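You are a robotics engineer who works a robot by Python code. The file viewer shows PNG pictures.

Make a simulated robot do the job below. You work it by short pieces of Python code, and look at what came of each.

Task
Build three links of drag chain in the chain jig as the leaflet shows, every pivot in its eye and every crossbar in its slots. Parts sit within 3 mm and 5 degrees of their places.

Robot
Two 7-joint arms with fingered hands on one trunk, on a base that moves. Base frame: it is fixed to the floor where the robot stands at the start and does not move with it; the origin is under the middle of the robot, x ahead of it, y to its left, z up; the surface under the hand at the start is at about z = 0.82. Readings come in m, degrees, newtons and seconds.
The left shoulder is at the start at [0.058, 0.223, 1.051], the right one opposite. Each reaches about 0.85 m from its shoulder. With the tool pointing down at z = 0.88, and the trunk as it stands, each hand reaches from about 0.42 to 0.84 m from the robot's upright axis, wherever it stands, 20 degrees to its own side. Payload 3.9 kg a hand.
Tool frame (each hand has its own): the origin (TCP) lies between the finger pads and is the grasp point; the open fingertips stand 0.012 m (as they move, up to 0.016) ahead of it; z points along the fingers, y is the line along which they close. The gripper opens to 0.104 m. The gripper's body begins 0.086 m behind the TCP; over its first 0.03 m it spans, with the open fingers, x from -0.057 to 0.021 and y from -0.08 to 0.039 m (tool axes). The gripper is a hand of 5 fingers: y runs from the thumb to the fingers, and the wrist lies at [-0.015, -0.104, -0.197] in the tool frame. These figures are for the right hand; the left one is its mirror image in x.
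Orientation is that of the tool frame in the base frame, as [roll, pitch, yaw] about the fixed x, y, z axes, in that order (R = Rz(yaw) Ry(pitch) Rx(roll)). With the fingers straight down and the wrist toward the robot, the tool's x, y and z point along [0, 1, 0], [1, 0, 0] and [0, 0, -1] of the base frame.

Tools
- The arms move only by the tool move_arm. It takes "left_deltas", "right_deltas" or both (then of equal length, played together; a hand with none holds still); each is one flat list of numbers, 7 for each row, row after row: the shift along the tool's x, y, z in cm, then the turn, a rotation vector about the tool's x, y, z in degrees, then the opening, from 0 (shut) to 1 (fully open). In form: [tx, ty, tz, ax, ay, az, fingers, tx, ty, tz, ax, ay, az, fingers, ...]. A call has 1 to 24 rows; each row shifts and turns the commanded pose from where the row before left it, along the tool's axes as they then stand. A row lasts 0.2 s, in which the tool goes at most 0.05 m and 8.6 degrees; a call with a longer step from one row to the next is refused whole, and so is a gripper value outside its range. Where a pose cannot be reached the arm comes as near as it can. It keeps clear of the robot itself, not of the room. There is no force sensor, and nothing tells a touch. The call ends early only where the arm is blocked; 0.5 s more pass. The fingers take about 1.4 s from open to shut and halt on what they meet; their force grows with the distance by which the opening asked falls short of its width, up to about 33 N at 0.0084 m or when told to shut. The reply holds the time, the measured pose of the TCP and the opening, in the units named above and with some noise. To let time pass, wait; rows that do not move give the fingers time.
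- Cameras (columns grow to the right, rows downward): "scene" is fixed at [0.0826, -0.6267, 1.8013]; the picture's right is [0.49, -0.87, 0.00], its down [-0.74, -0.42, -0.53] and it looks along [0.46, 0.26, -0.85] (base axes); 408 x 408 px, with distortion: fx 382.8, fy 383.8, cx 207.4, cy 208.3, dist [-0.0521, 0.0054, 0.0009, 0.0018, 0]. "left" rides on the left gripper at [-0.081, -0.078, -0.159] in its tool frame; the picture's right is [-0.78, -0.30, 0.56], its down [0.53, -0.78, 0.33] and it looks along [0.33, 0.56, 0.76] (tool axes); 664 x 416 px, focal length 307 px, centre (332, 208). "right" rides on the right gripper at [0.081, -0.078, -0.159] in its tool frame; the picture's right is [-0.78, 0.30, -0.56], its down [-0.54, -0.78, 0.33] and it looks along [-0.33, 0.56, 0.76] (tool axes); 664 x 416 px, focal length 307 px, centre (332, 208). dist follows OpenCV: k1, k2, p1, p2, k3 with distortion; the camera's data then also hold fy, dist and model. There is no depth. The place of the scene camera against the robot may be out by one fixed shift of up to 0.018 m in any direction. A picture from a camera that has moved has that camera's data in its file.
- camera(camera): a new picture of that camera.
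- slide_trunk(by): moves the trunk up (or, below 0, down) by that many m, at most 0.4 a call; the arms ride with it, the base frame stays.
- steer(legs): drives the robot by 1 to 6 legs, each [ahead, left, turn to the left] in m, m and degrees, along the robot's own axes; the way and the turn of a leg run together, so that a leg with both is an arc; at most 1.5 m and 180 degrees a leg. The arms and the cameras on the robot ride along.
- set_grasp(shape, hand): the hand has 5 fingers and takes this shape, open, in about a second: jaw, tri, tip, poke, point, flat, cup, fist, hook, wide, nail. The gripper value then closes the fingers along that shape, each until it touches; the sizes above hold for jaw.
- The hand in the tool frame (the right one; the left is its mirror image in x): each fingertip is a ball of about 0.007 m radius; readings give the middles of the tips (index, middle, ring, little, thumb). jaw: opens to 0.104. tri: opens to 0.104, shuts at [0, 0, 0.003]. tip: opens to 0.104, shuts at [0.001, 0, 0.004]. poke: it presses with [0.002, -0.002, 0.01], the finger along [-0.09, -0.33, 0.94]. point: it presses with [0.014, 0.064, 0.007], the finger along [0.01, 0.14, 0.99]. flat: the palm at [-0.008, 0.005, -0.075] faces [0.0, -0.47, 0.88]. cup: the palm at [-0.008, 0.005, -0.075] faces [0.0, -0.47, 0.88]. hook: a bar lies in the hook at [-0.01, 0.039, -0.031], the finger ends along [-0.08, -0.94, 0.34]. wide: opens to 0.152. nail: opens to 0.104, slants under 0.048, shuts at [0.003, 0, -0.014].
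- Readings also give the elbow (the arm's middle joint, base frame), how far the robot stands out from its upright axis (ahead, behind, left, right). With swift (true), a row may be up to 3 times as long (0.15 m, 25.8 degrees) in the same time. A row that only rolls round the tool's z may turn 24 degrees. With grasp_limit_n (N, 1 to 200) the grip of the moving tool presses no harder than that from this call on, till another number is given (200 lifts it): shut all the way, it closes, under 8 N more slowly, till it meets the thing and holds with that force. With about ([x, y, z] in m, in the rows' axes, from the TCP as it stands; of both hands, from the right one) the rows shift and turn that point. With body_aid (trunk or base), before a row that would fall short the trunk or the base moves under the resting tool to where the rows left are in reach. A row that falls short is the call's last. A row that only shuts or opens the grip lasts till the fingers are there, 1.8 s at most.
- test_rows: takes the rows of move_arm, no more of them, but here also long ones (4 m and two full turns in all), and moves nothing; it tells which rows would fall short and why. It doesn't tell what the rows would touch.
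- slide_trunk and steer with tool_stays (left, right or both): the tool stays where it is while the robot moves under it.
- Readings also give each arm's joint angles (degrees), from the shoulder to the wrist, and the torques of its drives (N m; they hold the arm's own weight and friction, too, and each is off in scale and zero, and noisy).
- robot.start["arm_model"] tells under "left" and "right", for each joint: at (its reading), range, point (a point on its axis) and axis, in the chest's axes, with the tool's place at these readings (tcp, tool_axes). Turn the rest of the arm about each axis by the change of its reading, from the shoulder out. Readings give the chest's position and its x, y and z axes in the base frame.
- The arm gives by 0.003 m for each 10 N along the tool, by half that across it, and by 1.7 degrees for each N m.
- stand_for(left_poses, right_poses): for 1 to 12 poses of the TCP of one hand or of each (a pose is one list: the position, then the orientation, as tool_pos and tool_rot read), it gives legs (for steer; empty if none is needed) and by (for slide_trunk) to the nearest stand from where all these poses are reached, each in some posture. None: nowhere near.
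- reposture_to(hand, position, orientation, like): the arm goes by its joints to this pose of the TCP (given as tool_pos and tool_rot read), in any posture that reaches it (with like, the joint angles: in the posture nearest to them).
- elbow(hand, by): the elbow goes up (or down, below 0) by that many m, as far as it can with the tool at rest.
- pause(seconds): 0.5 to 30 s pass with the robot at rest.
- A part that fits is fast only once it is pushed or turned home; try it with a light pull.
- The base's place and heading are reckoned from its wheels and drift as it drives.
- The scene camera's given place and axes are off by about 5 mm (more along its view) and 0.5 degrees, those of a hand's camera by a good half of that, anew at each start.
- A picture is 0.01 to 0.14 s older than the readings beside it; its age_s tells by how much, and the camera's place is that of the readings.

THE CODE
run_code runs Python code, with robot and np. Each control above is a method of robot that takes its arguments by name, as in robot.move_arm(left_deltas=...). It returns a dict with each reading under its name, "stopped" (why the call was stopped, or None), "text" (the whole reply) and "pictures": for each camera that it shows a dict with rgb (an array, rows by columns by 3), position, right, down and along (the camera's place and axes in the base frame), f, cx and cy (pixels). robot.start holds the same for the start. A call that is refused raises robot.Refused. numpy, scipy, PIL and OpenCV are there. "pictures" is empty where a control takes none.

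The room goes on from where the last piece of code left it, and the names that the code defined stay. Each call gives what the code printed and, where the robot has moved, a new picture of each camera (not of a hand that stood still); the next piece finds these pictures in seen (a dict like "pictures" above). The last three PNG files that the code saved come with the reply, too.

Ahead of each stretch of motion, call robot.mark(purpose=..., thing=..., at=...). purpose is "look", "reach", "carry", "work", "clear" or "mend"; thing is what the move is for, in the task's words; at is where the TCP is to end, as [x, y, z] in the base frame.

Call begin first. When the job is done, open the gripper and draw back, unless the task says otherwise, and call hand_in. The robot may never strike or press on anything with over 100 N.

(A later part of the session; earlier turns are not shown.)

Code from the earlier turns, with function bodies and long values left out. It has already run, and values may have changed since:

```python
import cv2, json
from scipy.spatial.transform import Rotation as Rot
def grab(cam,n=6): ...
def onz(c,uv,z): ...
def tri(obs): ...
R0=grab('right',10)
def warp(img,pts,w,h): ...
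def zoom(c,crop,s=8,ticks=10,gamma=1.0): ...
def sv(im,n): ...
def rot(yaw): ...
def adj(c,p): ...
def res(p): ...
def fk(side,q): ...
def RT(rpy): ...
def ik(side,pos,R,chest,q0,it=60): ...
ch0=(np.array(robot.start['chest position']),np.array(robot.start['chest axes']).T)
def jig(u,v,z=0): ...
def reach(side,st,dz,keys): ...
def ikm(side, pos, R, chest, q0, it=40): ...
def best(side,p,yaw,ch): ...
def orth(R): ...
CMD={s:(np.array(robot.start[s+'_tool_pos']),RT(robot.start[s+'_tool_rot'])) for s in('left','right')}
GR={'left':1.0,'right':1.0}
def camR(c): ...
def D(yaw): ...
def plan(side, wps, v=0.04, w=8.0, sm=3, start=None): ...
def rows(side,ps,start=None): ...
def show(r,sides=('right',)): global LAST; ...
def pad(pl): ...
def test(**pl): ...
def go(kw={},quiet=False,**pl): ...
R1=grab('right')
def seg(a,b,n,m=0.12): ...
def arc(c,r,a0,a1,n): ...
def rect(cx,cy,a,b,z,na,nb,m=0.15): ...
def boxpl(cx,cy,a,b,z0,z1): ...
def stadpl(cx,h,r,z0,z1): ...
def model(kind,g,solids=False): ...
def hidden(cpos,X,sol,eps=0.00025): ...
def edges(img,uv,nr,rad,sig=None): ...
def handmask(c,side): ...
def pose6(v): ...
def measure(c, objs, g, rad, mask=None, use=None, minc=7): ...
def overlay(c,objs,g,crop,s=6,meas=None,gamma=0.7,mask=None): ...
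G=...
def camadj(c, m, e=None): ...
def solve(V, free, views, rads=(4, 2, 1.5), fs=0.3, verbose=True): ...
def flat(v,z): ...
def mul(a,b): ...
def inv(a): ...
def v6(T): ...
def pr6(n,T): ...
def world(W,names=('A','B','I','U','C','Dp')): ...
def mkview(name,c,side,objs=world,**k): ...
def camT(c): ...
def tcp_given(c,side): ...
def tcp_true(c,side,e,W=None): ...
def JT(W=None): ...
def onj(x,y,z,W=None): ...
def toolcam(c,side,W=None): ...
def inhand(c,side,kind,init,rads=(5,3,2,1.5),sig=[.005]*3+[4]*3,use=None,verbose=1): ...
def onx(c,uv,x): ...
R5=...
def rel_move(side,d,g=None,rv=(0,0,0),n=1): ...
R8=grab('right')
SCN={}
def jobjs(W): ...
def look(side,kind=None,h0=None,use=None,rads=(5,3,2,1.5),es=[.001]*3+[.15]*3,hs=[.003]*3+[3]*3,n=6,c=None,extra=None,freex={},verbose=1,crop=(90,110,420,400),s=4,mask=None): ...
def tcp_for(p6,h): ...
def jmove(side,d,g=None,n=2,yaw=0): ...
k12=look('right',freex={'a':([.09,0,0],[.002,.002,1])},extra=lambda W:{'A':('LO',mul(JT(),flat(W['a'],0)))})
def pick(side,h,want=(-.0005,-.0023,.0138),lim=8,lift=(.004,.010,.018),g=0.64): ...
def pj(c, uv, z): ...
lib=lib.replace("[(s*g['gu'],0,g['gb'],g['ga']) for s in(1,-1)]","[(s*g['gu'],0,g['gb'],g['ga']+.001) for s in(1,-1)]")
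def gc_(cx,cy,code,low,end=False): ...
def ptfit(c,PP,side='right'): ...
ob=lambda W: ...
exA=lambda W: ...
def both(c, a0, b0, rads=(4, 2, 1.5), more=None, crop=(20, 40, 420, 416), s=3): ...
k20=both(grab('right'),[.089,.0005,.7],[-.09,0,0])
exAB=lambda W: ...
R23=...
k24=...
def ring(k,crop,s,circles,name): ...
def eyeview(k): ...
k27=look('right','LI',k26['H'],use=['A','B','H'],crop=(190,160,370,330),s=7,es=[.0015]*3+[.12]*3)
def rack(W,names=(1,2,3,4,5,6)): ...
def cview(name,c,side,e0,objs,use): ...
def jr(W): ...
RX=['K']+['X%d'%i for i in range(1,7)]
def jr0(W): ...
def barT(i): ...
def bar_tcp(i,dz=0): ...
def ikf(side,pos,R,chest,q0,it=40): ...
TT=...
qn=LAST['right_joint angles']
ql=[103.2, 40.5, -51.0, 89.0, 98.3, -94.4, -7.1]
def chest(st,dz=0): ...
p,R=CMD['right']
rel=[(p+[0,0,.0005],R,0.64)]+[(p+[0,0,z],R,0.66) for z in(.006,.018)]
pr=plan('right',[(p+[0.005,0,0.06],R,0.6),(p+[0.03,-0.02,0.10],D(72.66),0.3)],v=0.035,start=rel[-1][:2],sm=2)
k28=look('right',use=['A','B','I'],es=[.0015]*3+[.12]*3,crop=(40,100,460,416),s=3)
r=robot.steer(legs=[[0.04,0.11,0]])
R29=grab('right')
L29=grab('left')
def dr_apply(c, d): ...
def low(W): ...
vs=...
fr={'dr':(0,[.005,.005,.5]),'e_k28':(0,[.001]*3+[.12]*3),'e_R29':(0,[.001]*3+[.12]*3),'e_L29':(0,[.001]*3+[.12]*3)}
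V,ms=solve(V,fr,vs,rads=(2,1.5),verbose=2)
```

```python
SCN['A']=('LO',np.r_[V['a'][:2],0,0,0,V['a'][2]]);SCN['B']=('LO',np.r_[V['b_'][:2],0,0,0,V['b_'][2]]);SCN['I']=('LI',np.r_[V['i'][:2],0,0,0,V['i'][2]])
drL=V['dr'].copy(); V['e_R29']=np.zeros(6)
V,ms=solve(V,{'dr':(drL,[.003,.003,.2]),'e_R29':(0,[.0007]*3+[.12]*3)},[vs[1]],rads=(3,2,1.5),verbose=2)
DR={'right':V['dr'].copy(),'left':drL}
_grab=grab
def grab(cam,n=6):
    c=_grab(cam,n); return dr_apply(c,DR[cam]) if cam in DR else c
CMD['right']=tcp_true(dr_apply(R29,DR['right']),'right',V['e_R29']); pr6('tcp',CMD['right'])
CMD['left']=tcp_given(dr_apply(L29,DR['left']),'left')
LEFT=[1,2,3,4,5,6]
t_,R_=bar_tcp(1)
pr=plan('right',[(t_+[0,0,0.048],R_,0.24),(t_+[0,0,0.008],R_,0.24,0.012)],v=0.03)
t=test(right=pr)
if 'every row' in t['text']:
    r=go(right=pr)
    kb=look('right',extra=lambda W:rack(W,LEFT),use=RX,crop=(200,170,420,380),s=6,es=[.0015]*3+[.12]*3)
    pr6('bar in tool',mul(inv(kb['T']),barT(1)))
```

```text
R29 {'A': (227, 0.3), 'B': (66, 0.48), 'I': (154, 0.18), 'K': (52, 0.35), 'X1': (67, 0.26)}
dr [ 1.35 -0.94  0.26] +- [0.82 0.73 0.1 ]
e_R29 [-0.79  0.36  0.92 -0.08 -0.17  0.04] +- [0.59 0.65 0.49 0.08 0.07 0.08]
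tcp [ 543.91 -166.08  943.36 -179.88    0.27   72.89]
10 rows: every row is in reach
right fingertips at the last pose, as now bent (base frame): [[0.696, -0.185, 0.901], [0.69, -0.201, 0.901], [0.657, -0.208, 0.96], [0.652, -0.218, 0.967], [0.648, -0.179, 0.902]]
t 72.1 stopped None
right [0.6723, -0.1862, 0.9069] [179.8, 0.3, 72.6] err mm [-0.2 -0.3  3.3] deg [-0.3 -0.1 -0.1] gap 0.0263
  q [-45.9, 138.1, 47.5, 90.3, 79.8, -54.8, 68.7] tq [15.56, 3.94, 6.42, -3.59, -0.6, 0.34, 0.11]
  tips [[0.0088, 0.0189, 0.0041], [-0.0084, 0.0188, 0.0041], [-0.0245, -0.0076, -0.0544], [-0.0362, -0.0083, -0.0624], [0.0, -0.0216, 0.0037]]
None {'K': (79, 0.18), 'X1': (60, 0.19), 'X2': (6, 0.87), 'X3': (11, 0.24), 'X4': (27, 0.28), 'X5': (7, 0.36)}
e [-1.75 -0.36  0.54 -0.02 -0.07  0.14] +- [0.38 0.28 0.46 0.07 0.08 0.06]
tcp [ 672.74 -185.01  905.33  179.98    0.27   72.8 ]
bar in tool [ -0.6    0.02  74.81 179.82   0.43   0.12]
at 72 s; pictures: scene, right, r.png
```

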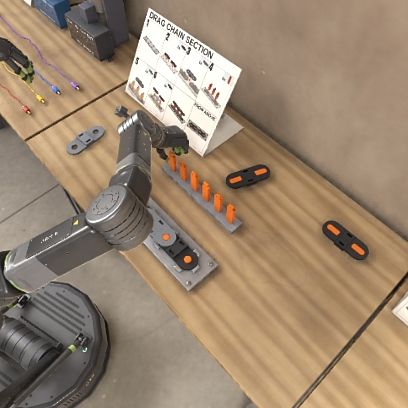

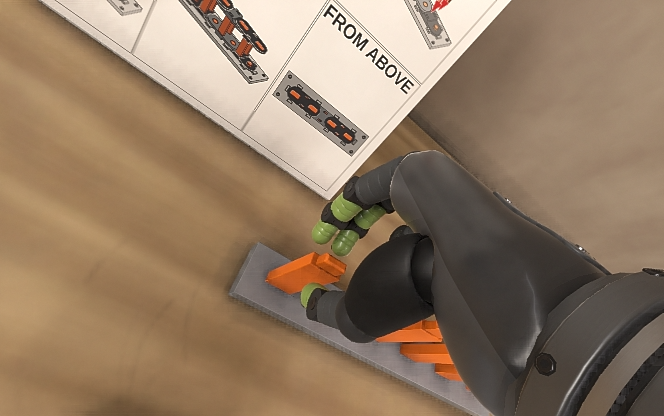

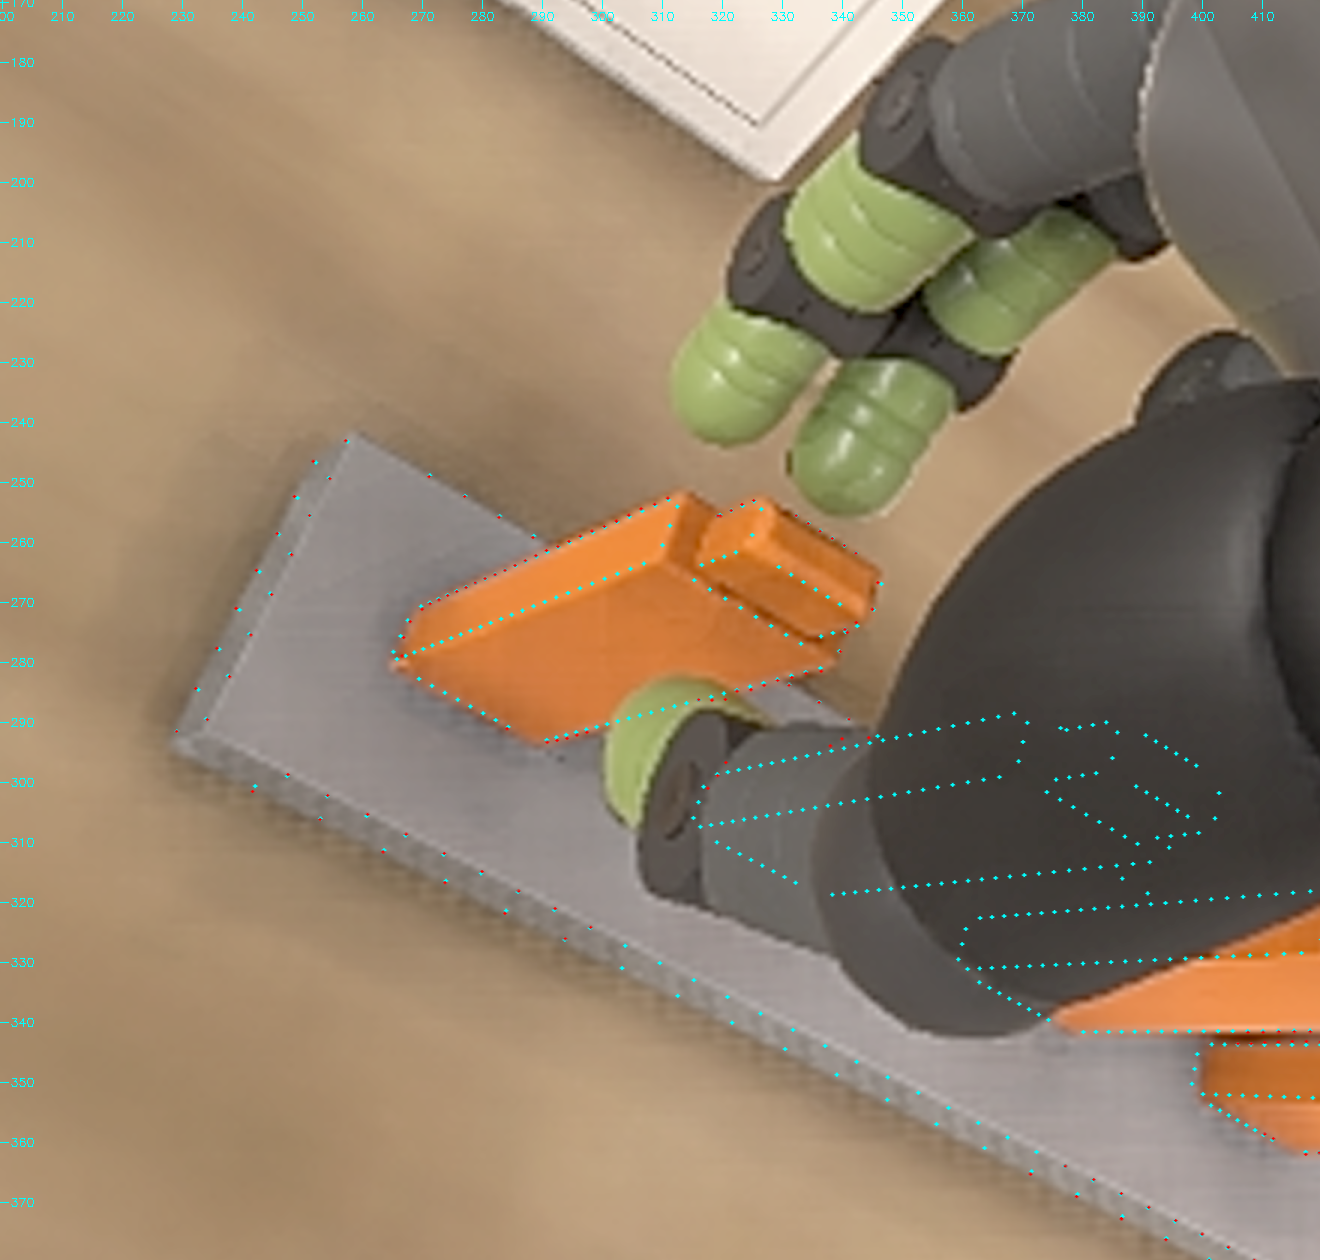

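```python
sv(warp(kb['c']['rgb'],[(290,62),(380,132),(354,163),(262,92)],1200,420),'lf.png')
WANT=np.array([-.0003,-.0014,.0665])
def grip_bar(i,k,lim=12):
    b=v6(mul(inv(k['T']),barT(i))); d=b[:3]-WANT; dw=k['T'][1]@d; p,R=CMD['right']; Rn=D(V['K'][2]); n=max(2,int(np.ceil(np.linalg.norm(d)/.004)))
    a=[(p+dw*(j+1)/n,Rn,0.2) for j in range(n)]
    return go(right=a+[(a[-1][0],Rn,0)],kw=dict(grasp_limit_n=lim))
r=grip_bar(1,kb)
kb2=look('right',extra=lambda W:rack(W,LEFT),use=['K','X3','X4','X5'],crop=(240,200,380,340),s=8,es=[.0015]*3+[.12]*3)
pr6('bar in tool',mul(inv(kb2['T']),barT(1)))
```

```text
t 74.6 stopped None
right [0.674, -0.1869, 0.8974] [179.6, -0.1, 72.1] err mm [-0.  -1.1  0.4] deg [-0.  -0.4 -0.6] gap 0.0044
  q [-46.8, 138.1, 47.0, 90.4, 78.4, -53.9, 70.4] tq [16.35, 4.42, 6.8, -3.65, -0.54, 0.26, 0.1]
  tips [[0.0078, 0.0071, 0.0039], [-0.0088, 0.0084, 0.0034], [-0.0253, -0.0072, -0.06], [-0.0364, -0.0084, -0.0661], [0.0001, -0.0101, 0.0026]]
None {'K': (72, 0.29), 'X3': (11, 0.2), 'X4': (23, 0.15), 'X5': (1, 0.78)}
e [-2.44  0.15  1.07 -0.03 -0.07  0.09] +- [0.57 0.48 0.62 0.09 0.11 0.07]
tcp [ 674.28 -186.42  895.77  179.63   -0.08   72.32]
bar in tool [  -0.17   -2.25   65.23 -179.84    0.08   -0.35]
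at 75 s; pictures: scene, right, lf.png, r.png
```

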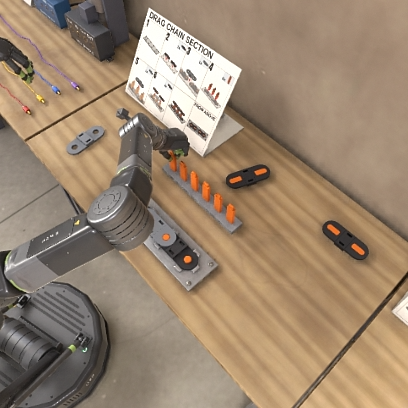

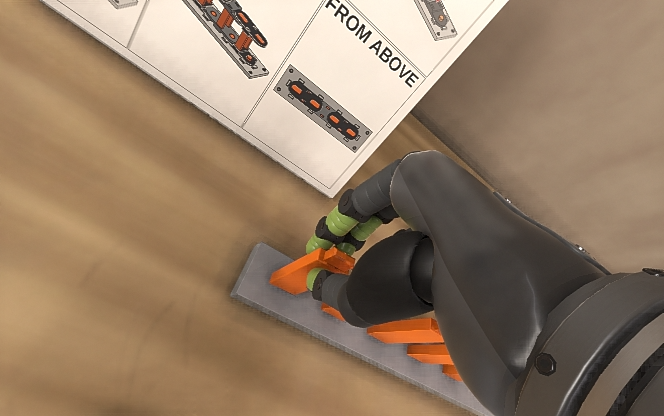

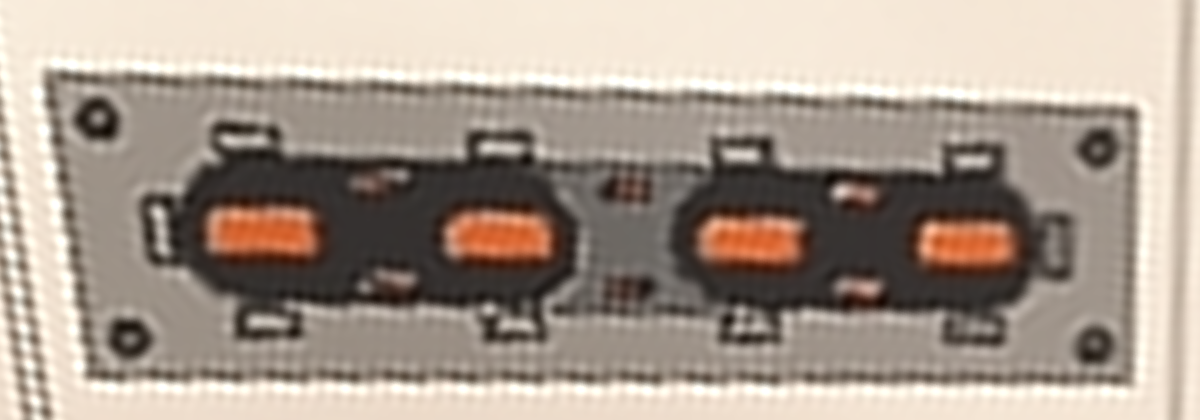

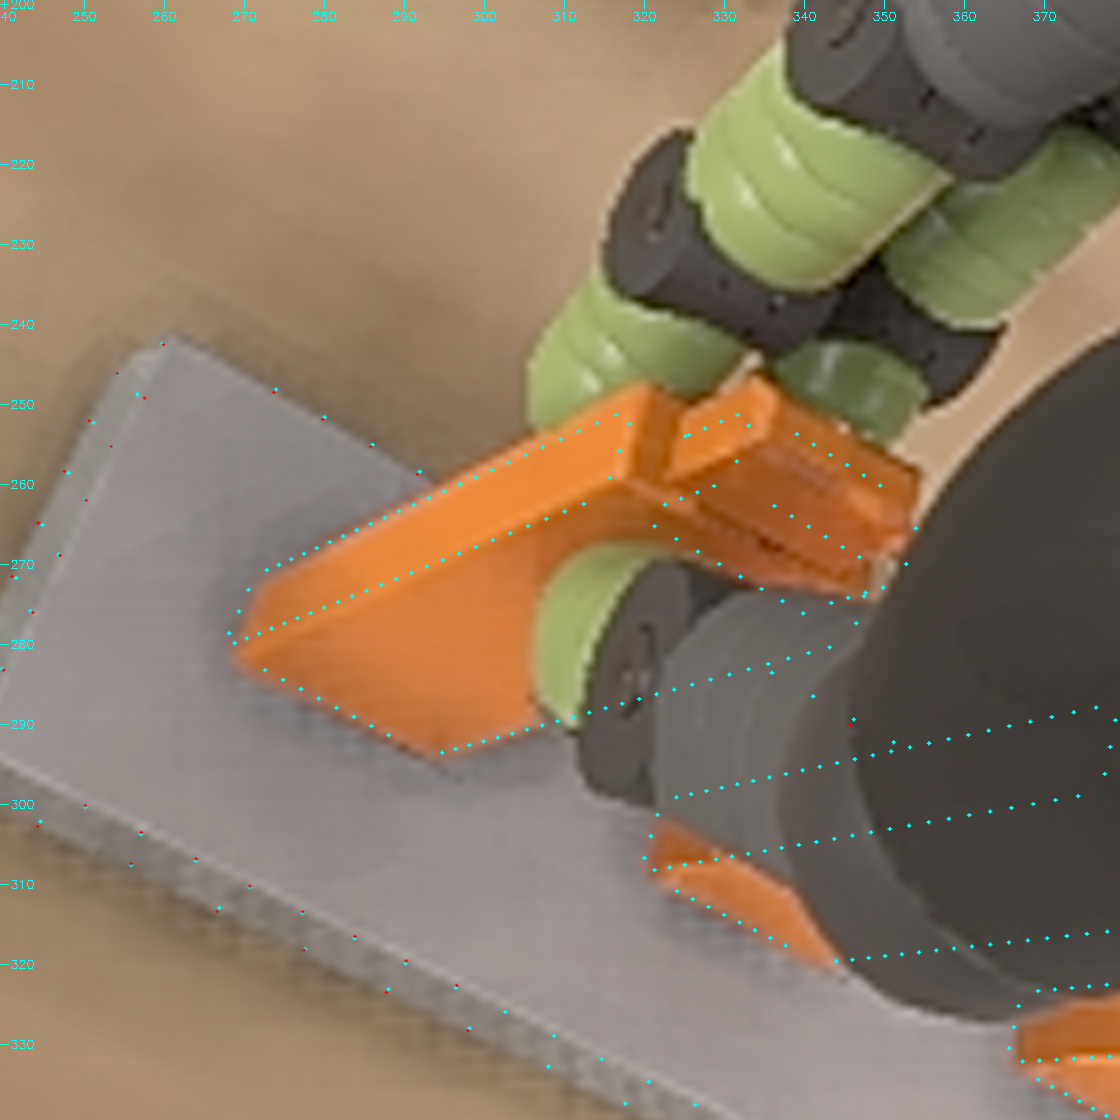

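```python
def barmask(c):
    m=np.zeros(c['rgb'].shape[:2],np.uint8)
    pg=np.array([(664,264),(612,268),(560,220),(500,186),(440,147),(405,149),(365,160),(340,190),(325,215),(345,235),(368,238),(352,262),(347,273),(335,272),(324,266),(313,265),(304,275),(304,290),(310,300),(335,310),(345,325),(370,330),(432,315),(445,370),(475,416),(664,416)],np.int32)
    cv2.fillPoly(m,[pg],1); return m
def inbar(c,h0,rads=(4,2.5,1.5),sig=[.004,.006,.003,5,4,4],verbose=1,name='b.png'):
    W=dict(V); W['H']=np.array(h0,float); ct=toolcam(c,'right')
    v=dict(cam=lambda W:ct,objs=lambda W:{'H':('X',pose6(W['H']))},mask=barmask(c))
    W,ms=solve(W,{'H':(W['H'],sig)},[v],rads,verbose=verbose)
    if name: sv(overlay(ct,v['objs'](W),W,(250,230,370,310),10,ms[0]),name)
    return W['H']
h=inbar(kb2['c'],[0,-.002,.0655,182,0,0])
p,R=CMD['right']; robot.mark(purpose='carry',thing='crossbar 1',at=onj(.09,-.019,.079).tolist())
r=go(right=[(p+[0,0,z],R,0) for z in(.003,.008,.014,.021,.027)])
c31=grab('right'); h=inbar(c31,h,rads=(6,4,2.5,1.5))
```

```text
None {'H': (51, 0.09)}
H [ -2.59  -0.61  63.4  180.21  -2.37   0.37] +- [0.84 0.83 2.34 0.4  0.39 1.51]
t 76.0 stopped None
right [0.6728, -0.1879, 0.9233] [179.6, -0.1, 72.1] err mm [-1.5 -1.5  0.5] deg [ 0.  -0.  -0.2] gap 0.0048
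  q [-44.4, 138.2, 47.9, 89.4, 81.7, -56.0, 67.3] tq [16.63, 4.71, 6.74, -3.65, -0.61, 0.21, 0.11]
  tips [[0.0078, 0.0071, 0.0039], [-0.0091, 0.0088, 0.003], [-0.0253, -0.0052, -0.065], [-0.0372, -0.0059, -0.0699], [0.0001, -0.0101, 0.0026]]
None {'H': (55, 0.05)}
H [ -1.89  -2.75  64.06 181.63  -2.16  -1.  ] +- [0.79 0.77 2.27 0.4  0.35 1.5 ]
at 76 s; pictures: scene, right, b.png
```

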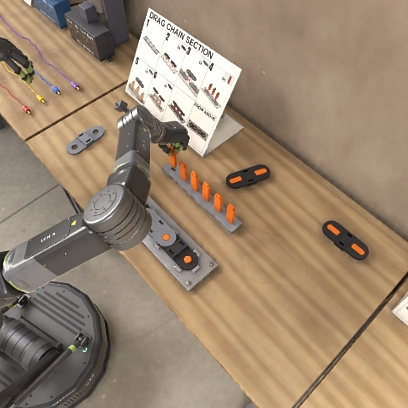

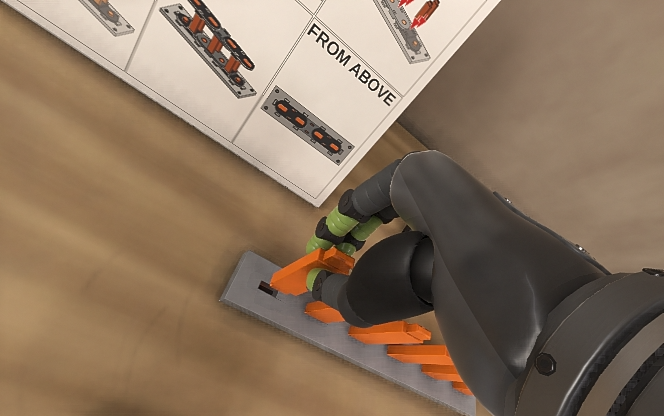

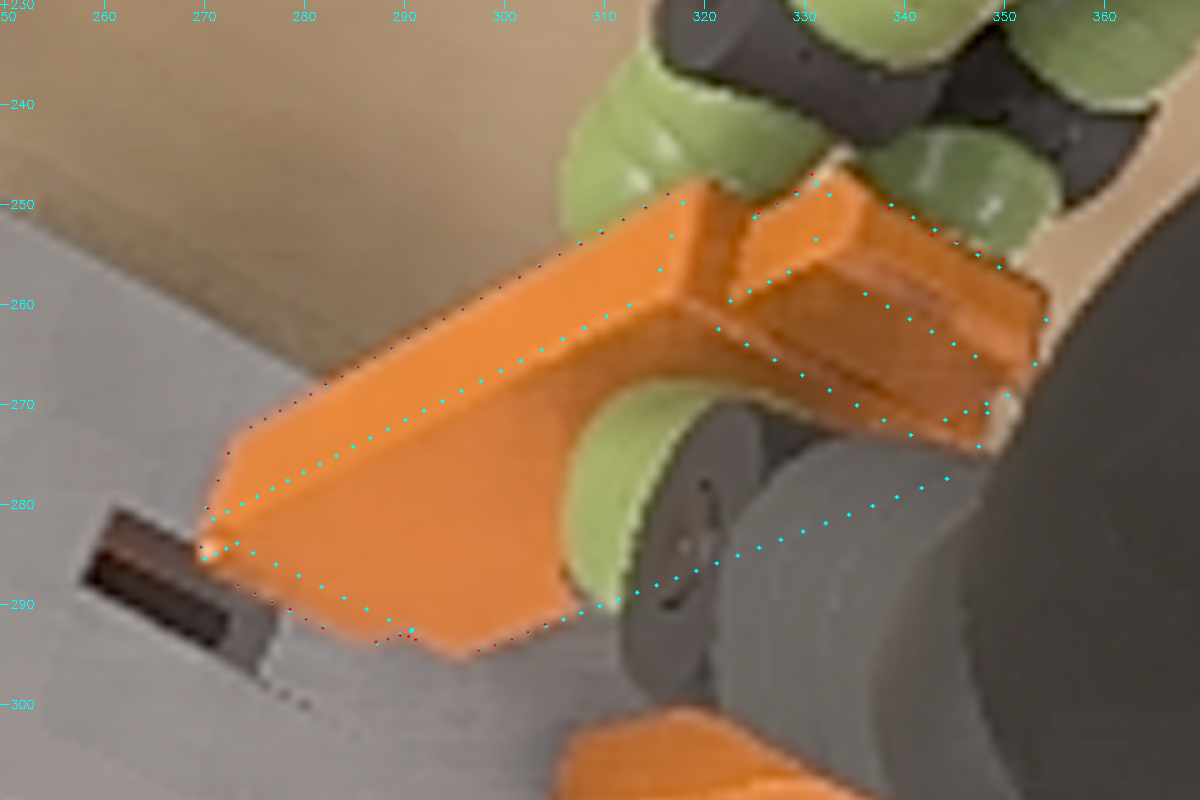

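```python
i0=lib.index("    elif kind=='X':"); i1=lib.index("    elif kind=='K':")
lib=lib[:i0]+'''    elif kind=='X':   # origin at the lower shoulder
        a,b,H,ta,tb,th,ch=[g[k] for k in('xa','xb','xh','xta','xtb','xth','xc')]; t1=th-ch
        for s in(1,-1):
            for t in(1,-1):
                add('v',seg((s*a,t*b,0),(s*a,t*b,H),24,0.04))
                add('w',seg((s*ta,t*tb,H),(s*ta,t*tb,H+t1),5,0.25))
                add('u',seg((s*ta,t*tb,0),(s*ta,t*tb,-t1),4,0.2))
        add('hb',rect(0,0,a,b,0,10,6,0.2)); add('ht',rect(0,0,a,b,H,10,6,0.2))
        add('tt',rect(0,0,ta,tb,H+t1,8,3,0.25)); add('tb',rect(0,0,ta,tb,-t1,8,3,0.25))
        add('ct',rect(0,0,ta-ch,tb-ch,H+th,8,2,0.25)); add('cb',rect(0,0,ta-ch,tb-ch,-th,8,2,0.25))
        pl=boxpl(0,0,ta,tb,-th,H+th); q=0.5**.5
        ex=[[s*q,0,u*q,q*(ta+z)] for s in(1,-1) for u,z in((1,H+t1),(-1,t1))]+[[0,s*q,u*q,q*(tb+z)] for s in(1,-1) for u,z in((1,H+t1),(-1,t1))]
        S=[boxpl(0,0,a,b,0,H),np.r_[pl,ex]]
'''+lib[i1:]
i0=lib.index("        if k=='X':"); i1=lib.index("        if mask is not None:")
lib=lib[:i0]+'''        if k=='X':   # the outline, and the sharp inner edges of the body
            px=np.linalg.norm(X-c['position'],axis=1)[:,None]/c['f']; n3=nr[:,:1]*c['right']+nr[:,1:]*c['down']
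            far=lambda Y:c['position']+(Y-c['position'])*3
            sil=hidden(c['position'],far(X+1.5*px*n3),[((t,R),M[n][3])],0)^hidden(c['position'],far(X-1.5*px*n3),[((t,R),M[n][3])],0)
            sil&=~(hidden(c['position'],far(X),[((t,R),M[n][3])],0.0001))
            inner=hidden(c['position'],far(X+3*px*n3),[((t,R),M[n][3])],0)&hidden(c['position'],far(X-3*px*n3),[((t,R),M[n][3])],0)
            ok&=sil|(inner&((L=='v')|((L=='ht')&(abs(P[:,0])>g['xa']-1e-5))))
'''+lib[i1:]
exec(lib); G['xc']=.0015; V['xc']=.0015; V['xth']=.012
vs2=[mkview(n,c,s,objs=jr0,use=RX) for n,c,s in [('k27',k27['c'],'right'),('k20',k20['c'],'right'),('k12',k12['c'],'right'),('k24',k24['c'],'right'),('R0',R0,'right'),('R1',R1,'right'),('R5',R5,'right'),('R23',R23,'right'),('R8',R8,'right'),('k28',k28['c'],'right')]]
vs2.append(cview('kb',kb['c'],'right',kb['W']['e'],jr0,['K','X1']))
fr={'K':(V['K'].copy(),[.0002,.0002,.05])}
for v in vs2: fr['e_'+v['name']]=(V['e_'+v['name']].copy(),[.0007]*3+[.1]*3)
for k in 'kt ka kb xa xb xh xth xta xtb'.split(): fr[k]=(V[k],.001)
for i in range(1,7): fr['X%d'%i]=(V['X%d'%i].copy(),[.0005,.0005,.0001,.3,.3,.7])
V,ms=solve(V,fr,vs2,rads=(2,1.5))
sv(overlay(vs2[-1]['cam'](V),rack(V),V,(250,230,370,310),10,ms[-1]),'r.png')
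h=inbar(c31,[-.001,-.0025,.0655,182,-1,0],sig=[.003,.004,.0007,5,4,3])
```

```text
k27 {'K': (69, 0.09), 'X1': (13, 0.19), 'X2': (45, 0.31), 'X3': (81, 0.15), 'X4': (82, 0.1), 'X5': (88, 0.16), 'X6': (71, 0.21)}
k20 {'K': (79, 0.09), 'X2': (11, 0.31), 'X3': (42, 0.21), 'X4': (116, 0.2), 'X5': (79, 0.11), 'X6': (92, 0.15)}
k12 {'K': (48, 0.2), 'X1': (79, 0.16), 'X2': (80, 0.17), 'X3': (54, 0.1), 'X4': (29, 0.15), 'X5': (14, 0.05)}
k24 {'K': (71, 0.08), 'X1': (22, 0.24), 'X2': (58, 0.31), 'X3': (80, 0.16), 'X4': (82, 0.11), 'X5': (77, 0.2), 'X6': (60, 0.18)}
R0 {'K': (119, 0.12), 'X1': (79, 0.12), 'X2': (76, 0.11), 'X3': (76, 0.16), 'X4': (76, 0.27), 'X5': (76, 0.2), 'X6': (87, 0.24)}
R1 {'K': (70, 0.18), 'X1': (105, 0.11), 'X2': (105, 0.11), 'X3': (104, 0.08), 'X4': (103, 0.09), 'X5': (89, 0.1), 'X6': (52, 0.19)}
R5 {'K': (78, 0.19), 'X1': (1, 0.14), 'X2': (37, 0.08), 'X3': (82, 0.11), 'X4': (105, 0.15), 'X5': (107, 0.11), 'X6': (99, 0.14)}
R23 {'K': (44, 0.22), 'X5': (47, 0.31), 'X6': (93, 0.18)}
R8 {'K': (65, 0.13), 'X1': (23, 0.12), 'X2': (49, 0.13), 'X3': (81, 0.19), 'X4': (80, 0.22), 'X5': (46, 0.29), 'X6': (21, 0.16)}
k28 {'K': (84, 0.19), 'X1': (77, 0.19), 'X2': (79, 0.26), 'X3': (77, 0.13), 'X4': (62, 0.1), 'X6': (29, 0.18)}
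kb {'K': (78, 0.19), 'X1': (94, 0.14)}
K [ 634.71 -305.7    72.65] +- [0.17 0.16 0.03]
kt [11.86] +- [0.09]
ka [156.01] +- [0.14]
kb [22.21] +- [0.05]
xa [11.83] +- [0.02]
xb [4.25] +- [0.03]
xh [70.5] +- [0.11]
xth [11.49] +- [0.07]
xta [8.03] +- [0.04]
xtb [3.05] +- [0.08]
X1 [125.66  -0.36   0.04  -0.05  -0.19  -0.01] +- [0.13 0.16 0.08 0.13 0.09 0.35]
X2 [75.35 -0.23  0.02 -0.07 -0.26  0.09] +- [0.12 0.18 0.08 0.16 0.09 0.43]
X3 [24.97 -0.19  0.03  0.01 -0.11 -0.62] +- [0.11 0.17 0.07 0.15 0.08 0.38]
X4 [-25.35  -0.25   0.03  -0.1   -0.03  -1.29] +- [0.11 0.17 0.07 0.14 0.07 0.37]
X5 [-75.66   0.07   0.07   0.13  -0.02  -1.13] +- [0.13 0.14 0.07 0.13 0.09 0.27]
X6 [-125.9    -0.1     0.15   -0.02   -0.1    -1.22] +- [0.13 0.18 0.07 0.14 0.09 0.3 ]
None {'H': (89, 0.15)}
H [ -2.14  -2.53  65.32 182.55  -1.33  -2.75] +- [0.26 0.25 0.66 0.2  0.21 0.69]
at 76 s; pictures: r.png, b.png
```

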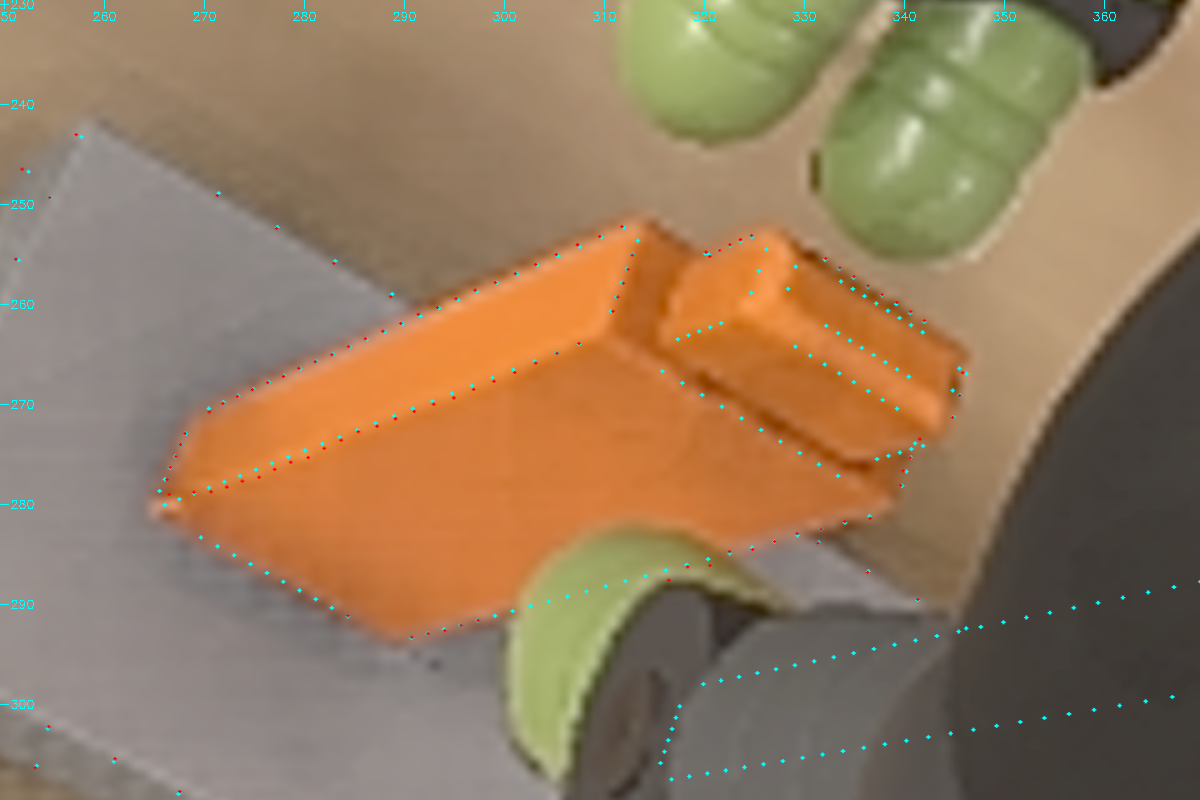

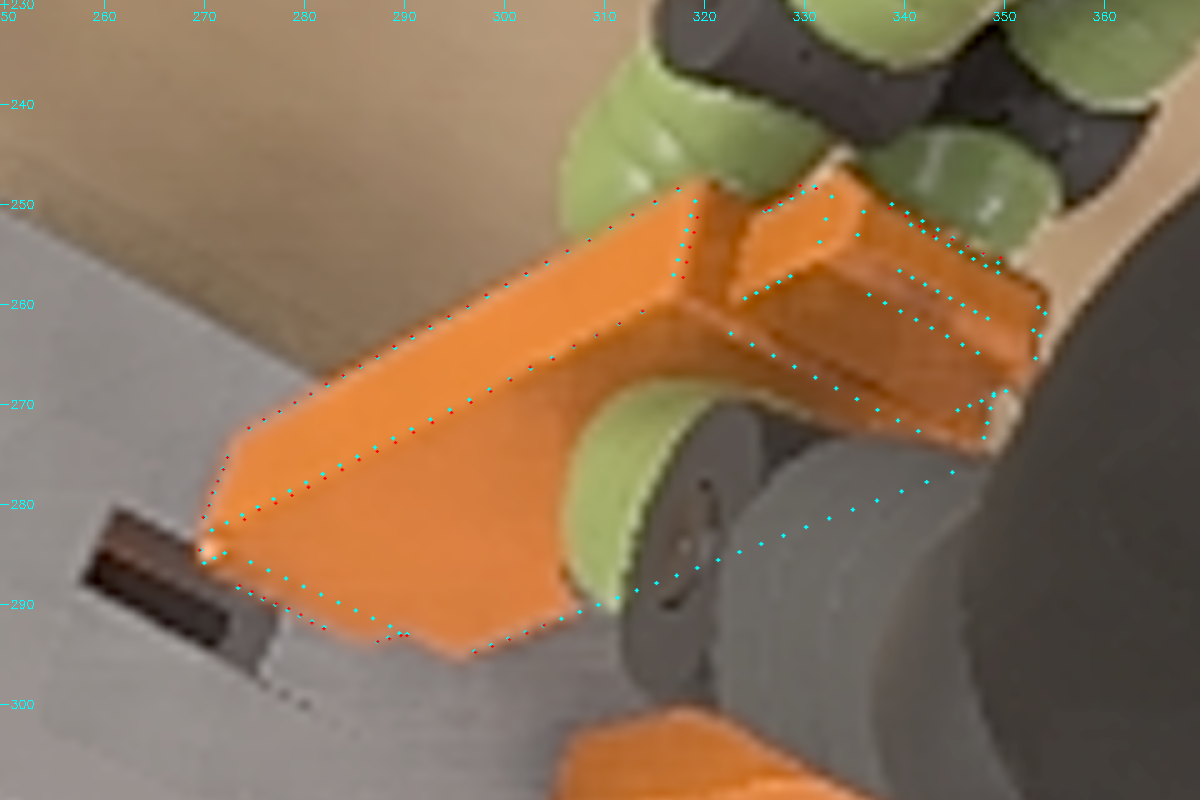

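```python
def slot(link,s,dz=0):   # s=-1 far, +1 near; pose of the bar's lower shoulder in the jig's frame
    T_=mul(pose6(SCN[link][1]),(np.array([0,s*V['sv'],V['tb']+dz]),np.eye(3))); return v6(T_)
def lookbar(h0,link,s,rads=(4,2.5,1.5),zs=.0005,c=None,crop=(225,215,375,335),sc=8):
    c=c or grab('right',8)
    h=inbar(c,h0,sig=[.003,.004,zs,5,4,2],verbose=0,name=None)
    ex=lambda W:{'H':('X',mul(tcp_true(c,'right',W['e'],W),pose6(h)))}
    k=look('right',c=c,extra=ex,use=['A','B','I'],es=[.0015]*3+[.12]*3,rads=rads,mask=barmask(c),crop=crop,s=sc,verbose=0)
    k['H']=h; Tb=mul(inv(pose6(slot(link,s))),mul(inv(JT()),mul(k['T'],pose6(h)))); k['rel']=Tb; k['tip']=Tb[0]+Tb[1]@[0,0,-V['xth']]
    print('fit',{n:len(m[0]) for n,m in k['ms'].items()},'e',np.round(k['W']['e']*([1000]*3+[1]*3),2)); pr6('in hand',pose6(h)); pr6('bar to slot',Tb); print('tip',np.round(k['tip']*1000,2))
    return k
LEFT=[2,3,4,5,6]
CMD['right']=tcp_given(c31,'right'); p0,R0_=CMD['right']
hh=h.copy(); hh[5]=-1.8
t_,R_=tcp_for(slot('A',-1,.0115+.008),hh)
pr=plan('right',[(p0+[-0.02,0.003,0.012],R0_,0,0.015),(t_+[0.012,0,0.008],R_,0),(t_,R_,0,0.008)],v=0.028)
t=test(right=pr)
if 'every row' in t['text']:
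    r=go(right=pr); k=lookbar(h,'A',-1)
```

```text
10 rows: every row is in reach
right fingertips at the last pose, as now bent (base frame): [[0.524, -0.168, 0.924], [0.519, -0.184, 0.925], [0.498, -0.196, 0.992], [0.493, -0.207, 0.996], [0.504, -0.17, 0.924]]
t 78.4 stopped None
right [0.5126, -0.1746, 0.9272] [177.7, -1.6, 71.4] err mm [-3.9  0.5 -0.2] deg [ 0.3  0.1 -0.2] gap 0.0049
  q [-27.6, 119.9, 43.1, 128.2, 69.5, -68.8, 86.9] tq [10.15, 7.36, 6.32, -3.08, -0.68, 0.08, 0.01]
  tips [[0.0078, 0.0071, 0.0039], [-0.0091, 0.0088, 0.003], [-0.0253, -0.0052, -0.065], [-0.0372, -0.0059, -0.0699], [0.0001, -0.0101, 0.0026]]
fit {'A': 193, 'B': 144, 'I': 221} e [-0.61  0.64  1.82 -0.1  -0.01  0.11]
in hand [  -2.27   -2.74   65.19 -177.22   -1.49   -3.42]
bar to slot [-0.46  3.38 17.58  0.49  0.08  1.62]
tip [-0.48  3.47  6.09]
at 78 s; pictures: scene, right, r.png
```

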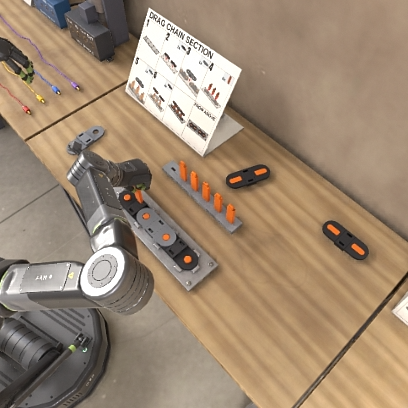

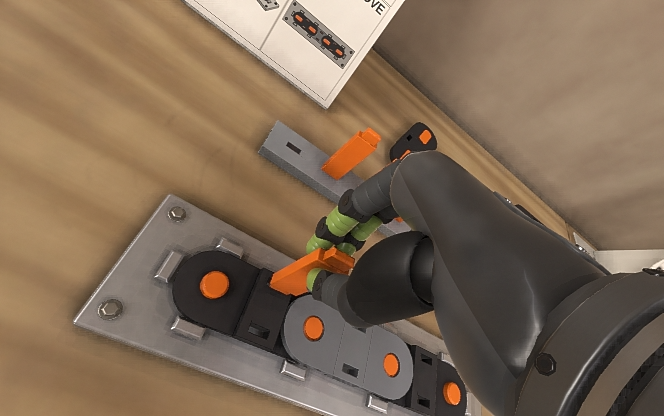

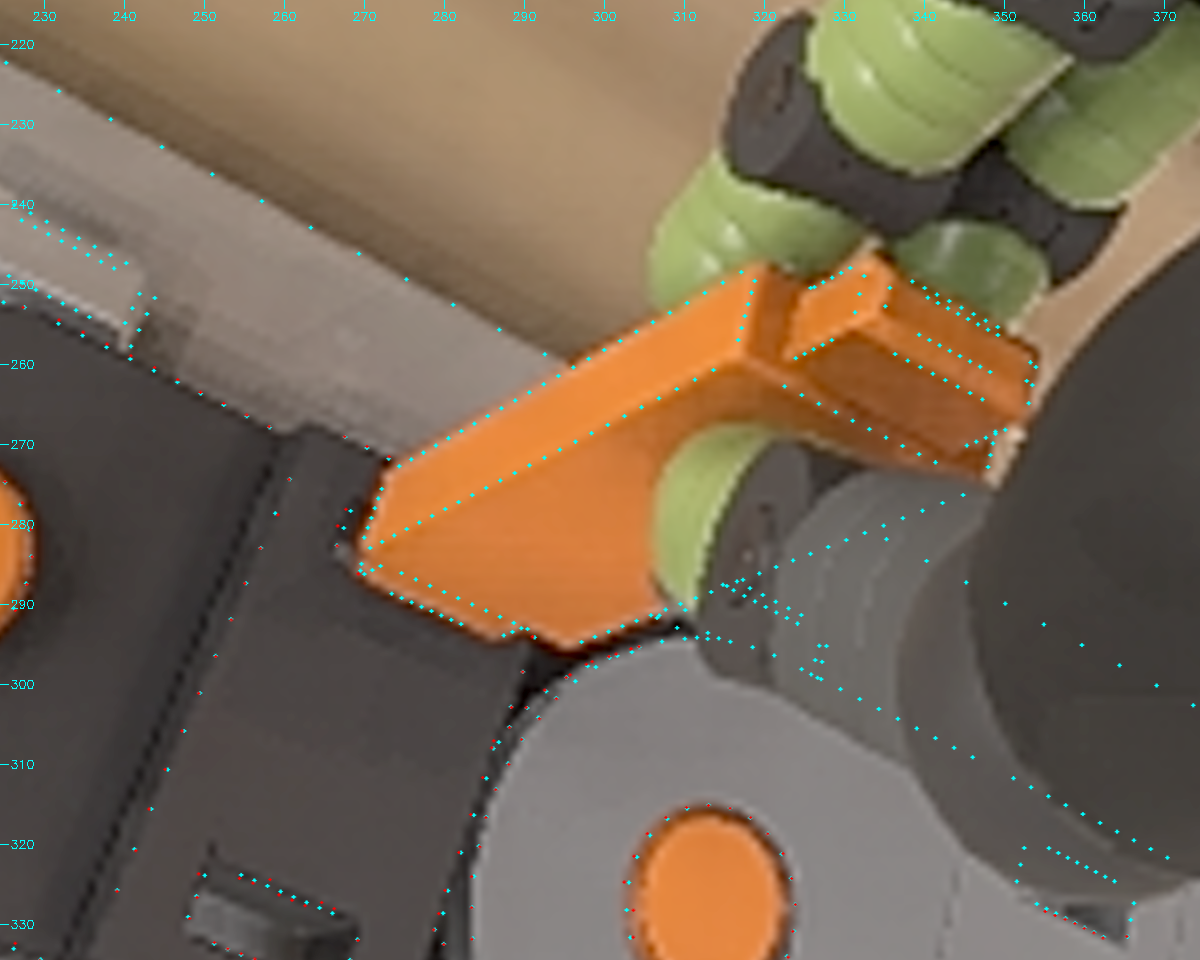

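```python
def barfix(k,link,s,z,n=2,kr=0.7,off=(0,0)):
    # move so that the tongue's tip stands z over the slot, the bar more upright
    Ts=mul(JT(),pose6(slot(link,s))); rv=-kr*Rot.from_matrix(k['rel'][1]).as_rotvec(); tipw=Ts[0]+Ts[1]@k['tip']; goal=Ts[0]+Ts[1]@[off[0],off[1],z]; p,R=CMD['right']; o=[]
    for j in range(1,n+1):
        Q=Rot.from_rotvec(Ts[1]@rv*j/n).as_matrix(); o.append((tipw+(goal-tipw)*j/n+Q@(p-tipw),Q@R,0))
    return o
r=go(right=barfix(k,'A',-1,.0022)); k=lookbar(k['H'],'A',-1)
```

```text
t 79.2 stopped None
right [0.5156, -0.1753, 0.923] [177.5, -1.9, 70.6] err mm [-1.   0.   1.5] deg [ 0.3 -0.   0.1] gap 0.0049
  q [-28.3, 120.4, 42.9, 128.0, 68.5, -68.5, 88.5] tq [10.21, 6.9, 6.32, -2.51, -0.78, -0.05, 0.12]
  tips [[0.0078, 0.0071, 0.0039], [-0.0091, 0.0088, 0.003], [-0.0253, -0.0052, -0.065], [-0.0372, -0.0059, -0.0699], [0.0001, -0.0101, 0.0026]]
fit {'A': 202, 'B': 128, 'I': 224} e [-0.35  0.69  0.81 -0.06 -0.01  0.1 ]
in hand [  -2.25   -2.78   65.07 -177.48   -1.74   -3.31]
bar to slot [ 0.64 -0.27 14.04  0.11 -0.03  0.55]
tip [ 0.65 -0.25  2.55]
at 79 s; pictures: scene, right, r.png
```

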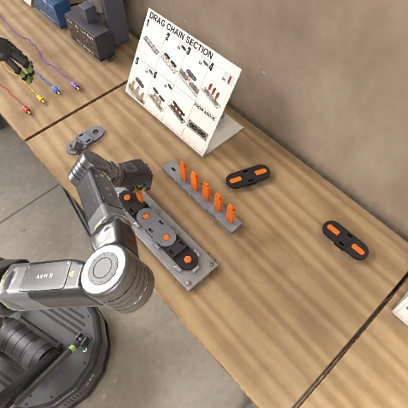

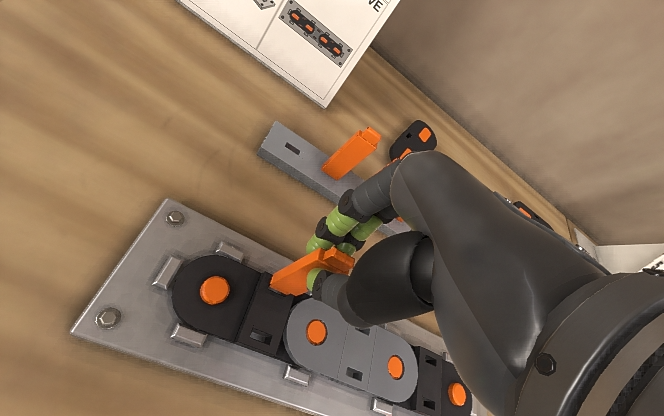

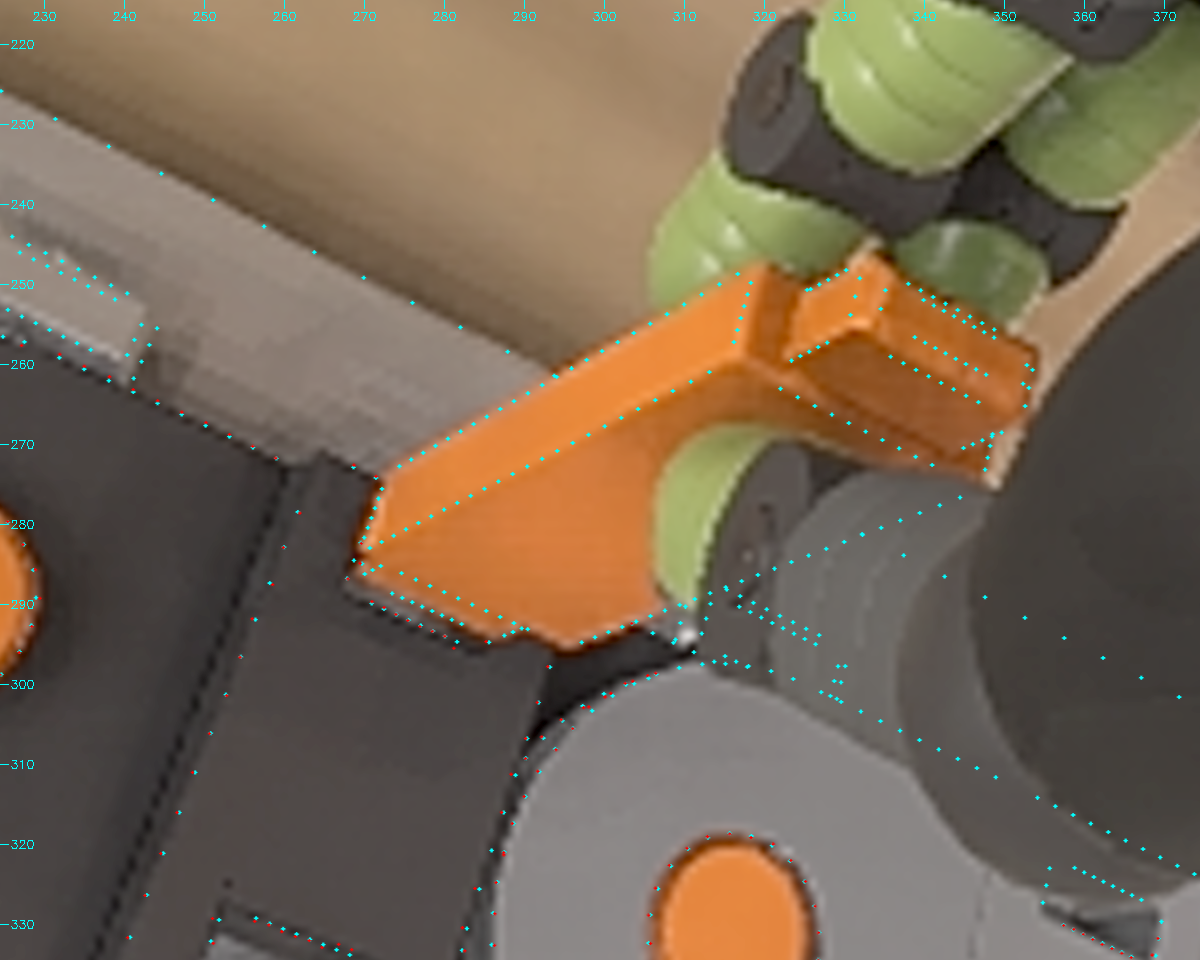

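```python
a=barfix(k,'A',-1,.0012,n=1,kr=0.5,off=(0.0001,-0.0001)); p,R=a[-1][:2]
a+=[(p-[0,0,z],R,0) for z in(.0017,.0034,.005)]
robot.mark(purpose='work',thing='crossbar 1',at=onj(.09,-.019,.079).tolist())
r=go(right=a); k=lookbar(k['H'],'A',-1)
```

```text
t 80.4 stopped None
right [0.5167, -0.1747, 0.9166] [177.2, -1.6, 70.0] err mm [-0.2  0.9  1.2] deg [-0.4 -0.3 -0.4] gap 0.0049
  q [-29.0, 120.7, 42.4, 128.4, 67.0, -68.7, 90.1] tq [9.86, 6.79, 6.25, -2.65, -0.83, 0.07, 0.11]
  tips [[0.0078, 0.0071, 0.0039], [-0.0091, 0.0088, 0.003], [-0.0253, -0.0052, -0.065], [-0.0372, -0.0059, -0.0699], [0.0001, -0.0101, 0.0026]]
fit {'A': 197, 'B': 122, 'I': 222} e [-0.93  0.06  0.82 -0.16  0.09  0.18]
in hand [  -2.2    -2.91   64.98 -177.49   -1.82   -3.55]
bar to slot [-0.36 -0.43  8.31 -0.27  0.46  0.3 ]
tip [-0.45 -0.48 -3.18]
at 80 s; pictures: scene, right, r.png
```

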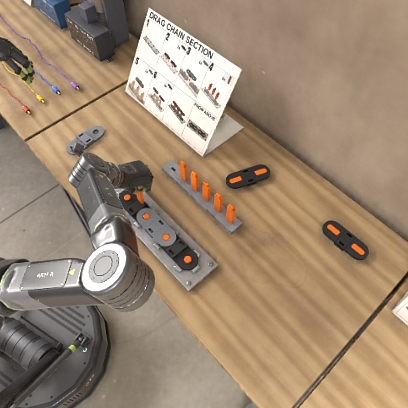

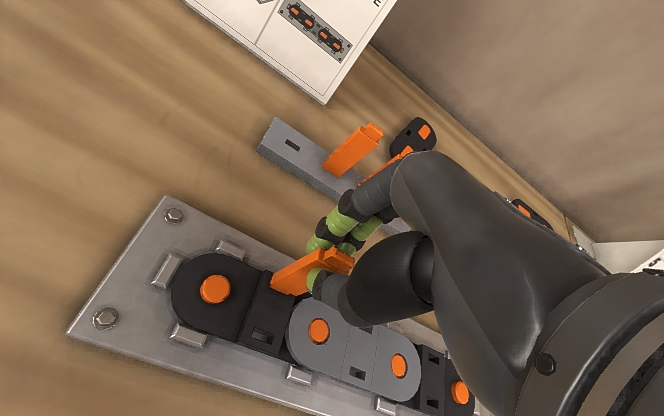

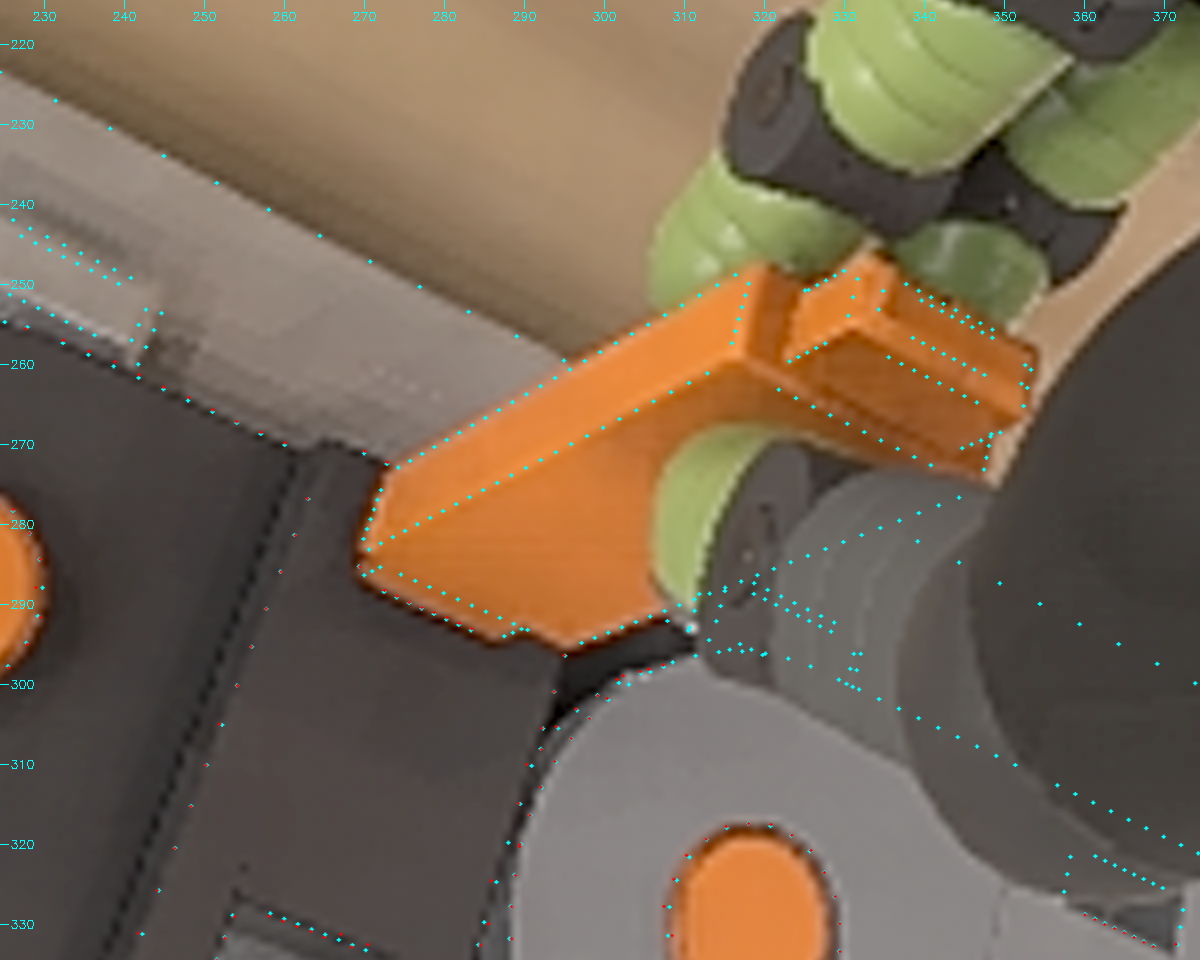

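```python
r=go(right=jmove('right',[0.0002,0.0002,-0.0108],n=5)); k=lookbar(k['H'],'A',-1,zs=.001)
```

```text
t 82.3 stopped None
right [0.5168, -0.1741, 0.9068] [177.2, -1.6, 70.0] err mm [-0.   1.4  1.7] deg [ 0.  -0.1 -0.2] gap 0.0053
  q [-30.5, 121.0, 41.7, 128.8, 64.9, -67.9, 91.7] tq [9.01, 6.68, 5.46, -2.12, -0.52, 0.06, 0.11]
  tips [[0.0078, 0.0071, 0.0039], [-0.0091, 0.0088, 0.003], [-0.0256, -0.0038, -0.0649], [-0.0372, -0.0059, -0.0699], [0.0001, -0.0101, 0.0026]]
fit {'A': 193, 'B': 85, 'I': 214} e [ 0.34  0.74  1.72 -0.09  0.02  0.11]
in hand [  -4.5    -0.48   64.68 -178.93   -3.54   -4.21]
bar to slot [-1.82 -2.54 -1.85 -1.84  2.12  0.92]
tip [ -2.24  -2.91 -13.33]
at 82 s; pictures: scene, right, r.png
```

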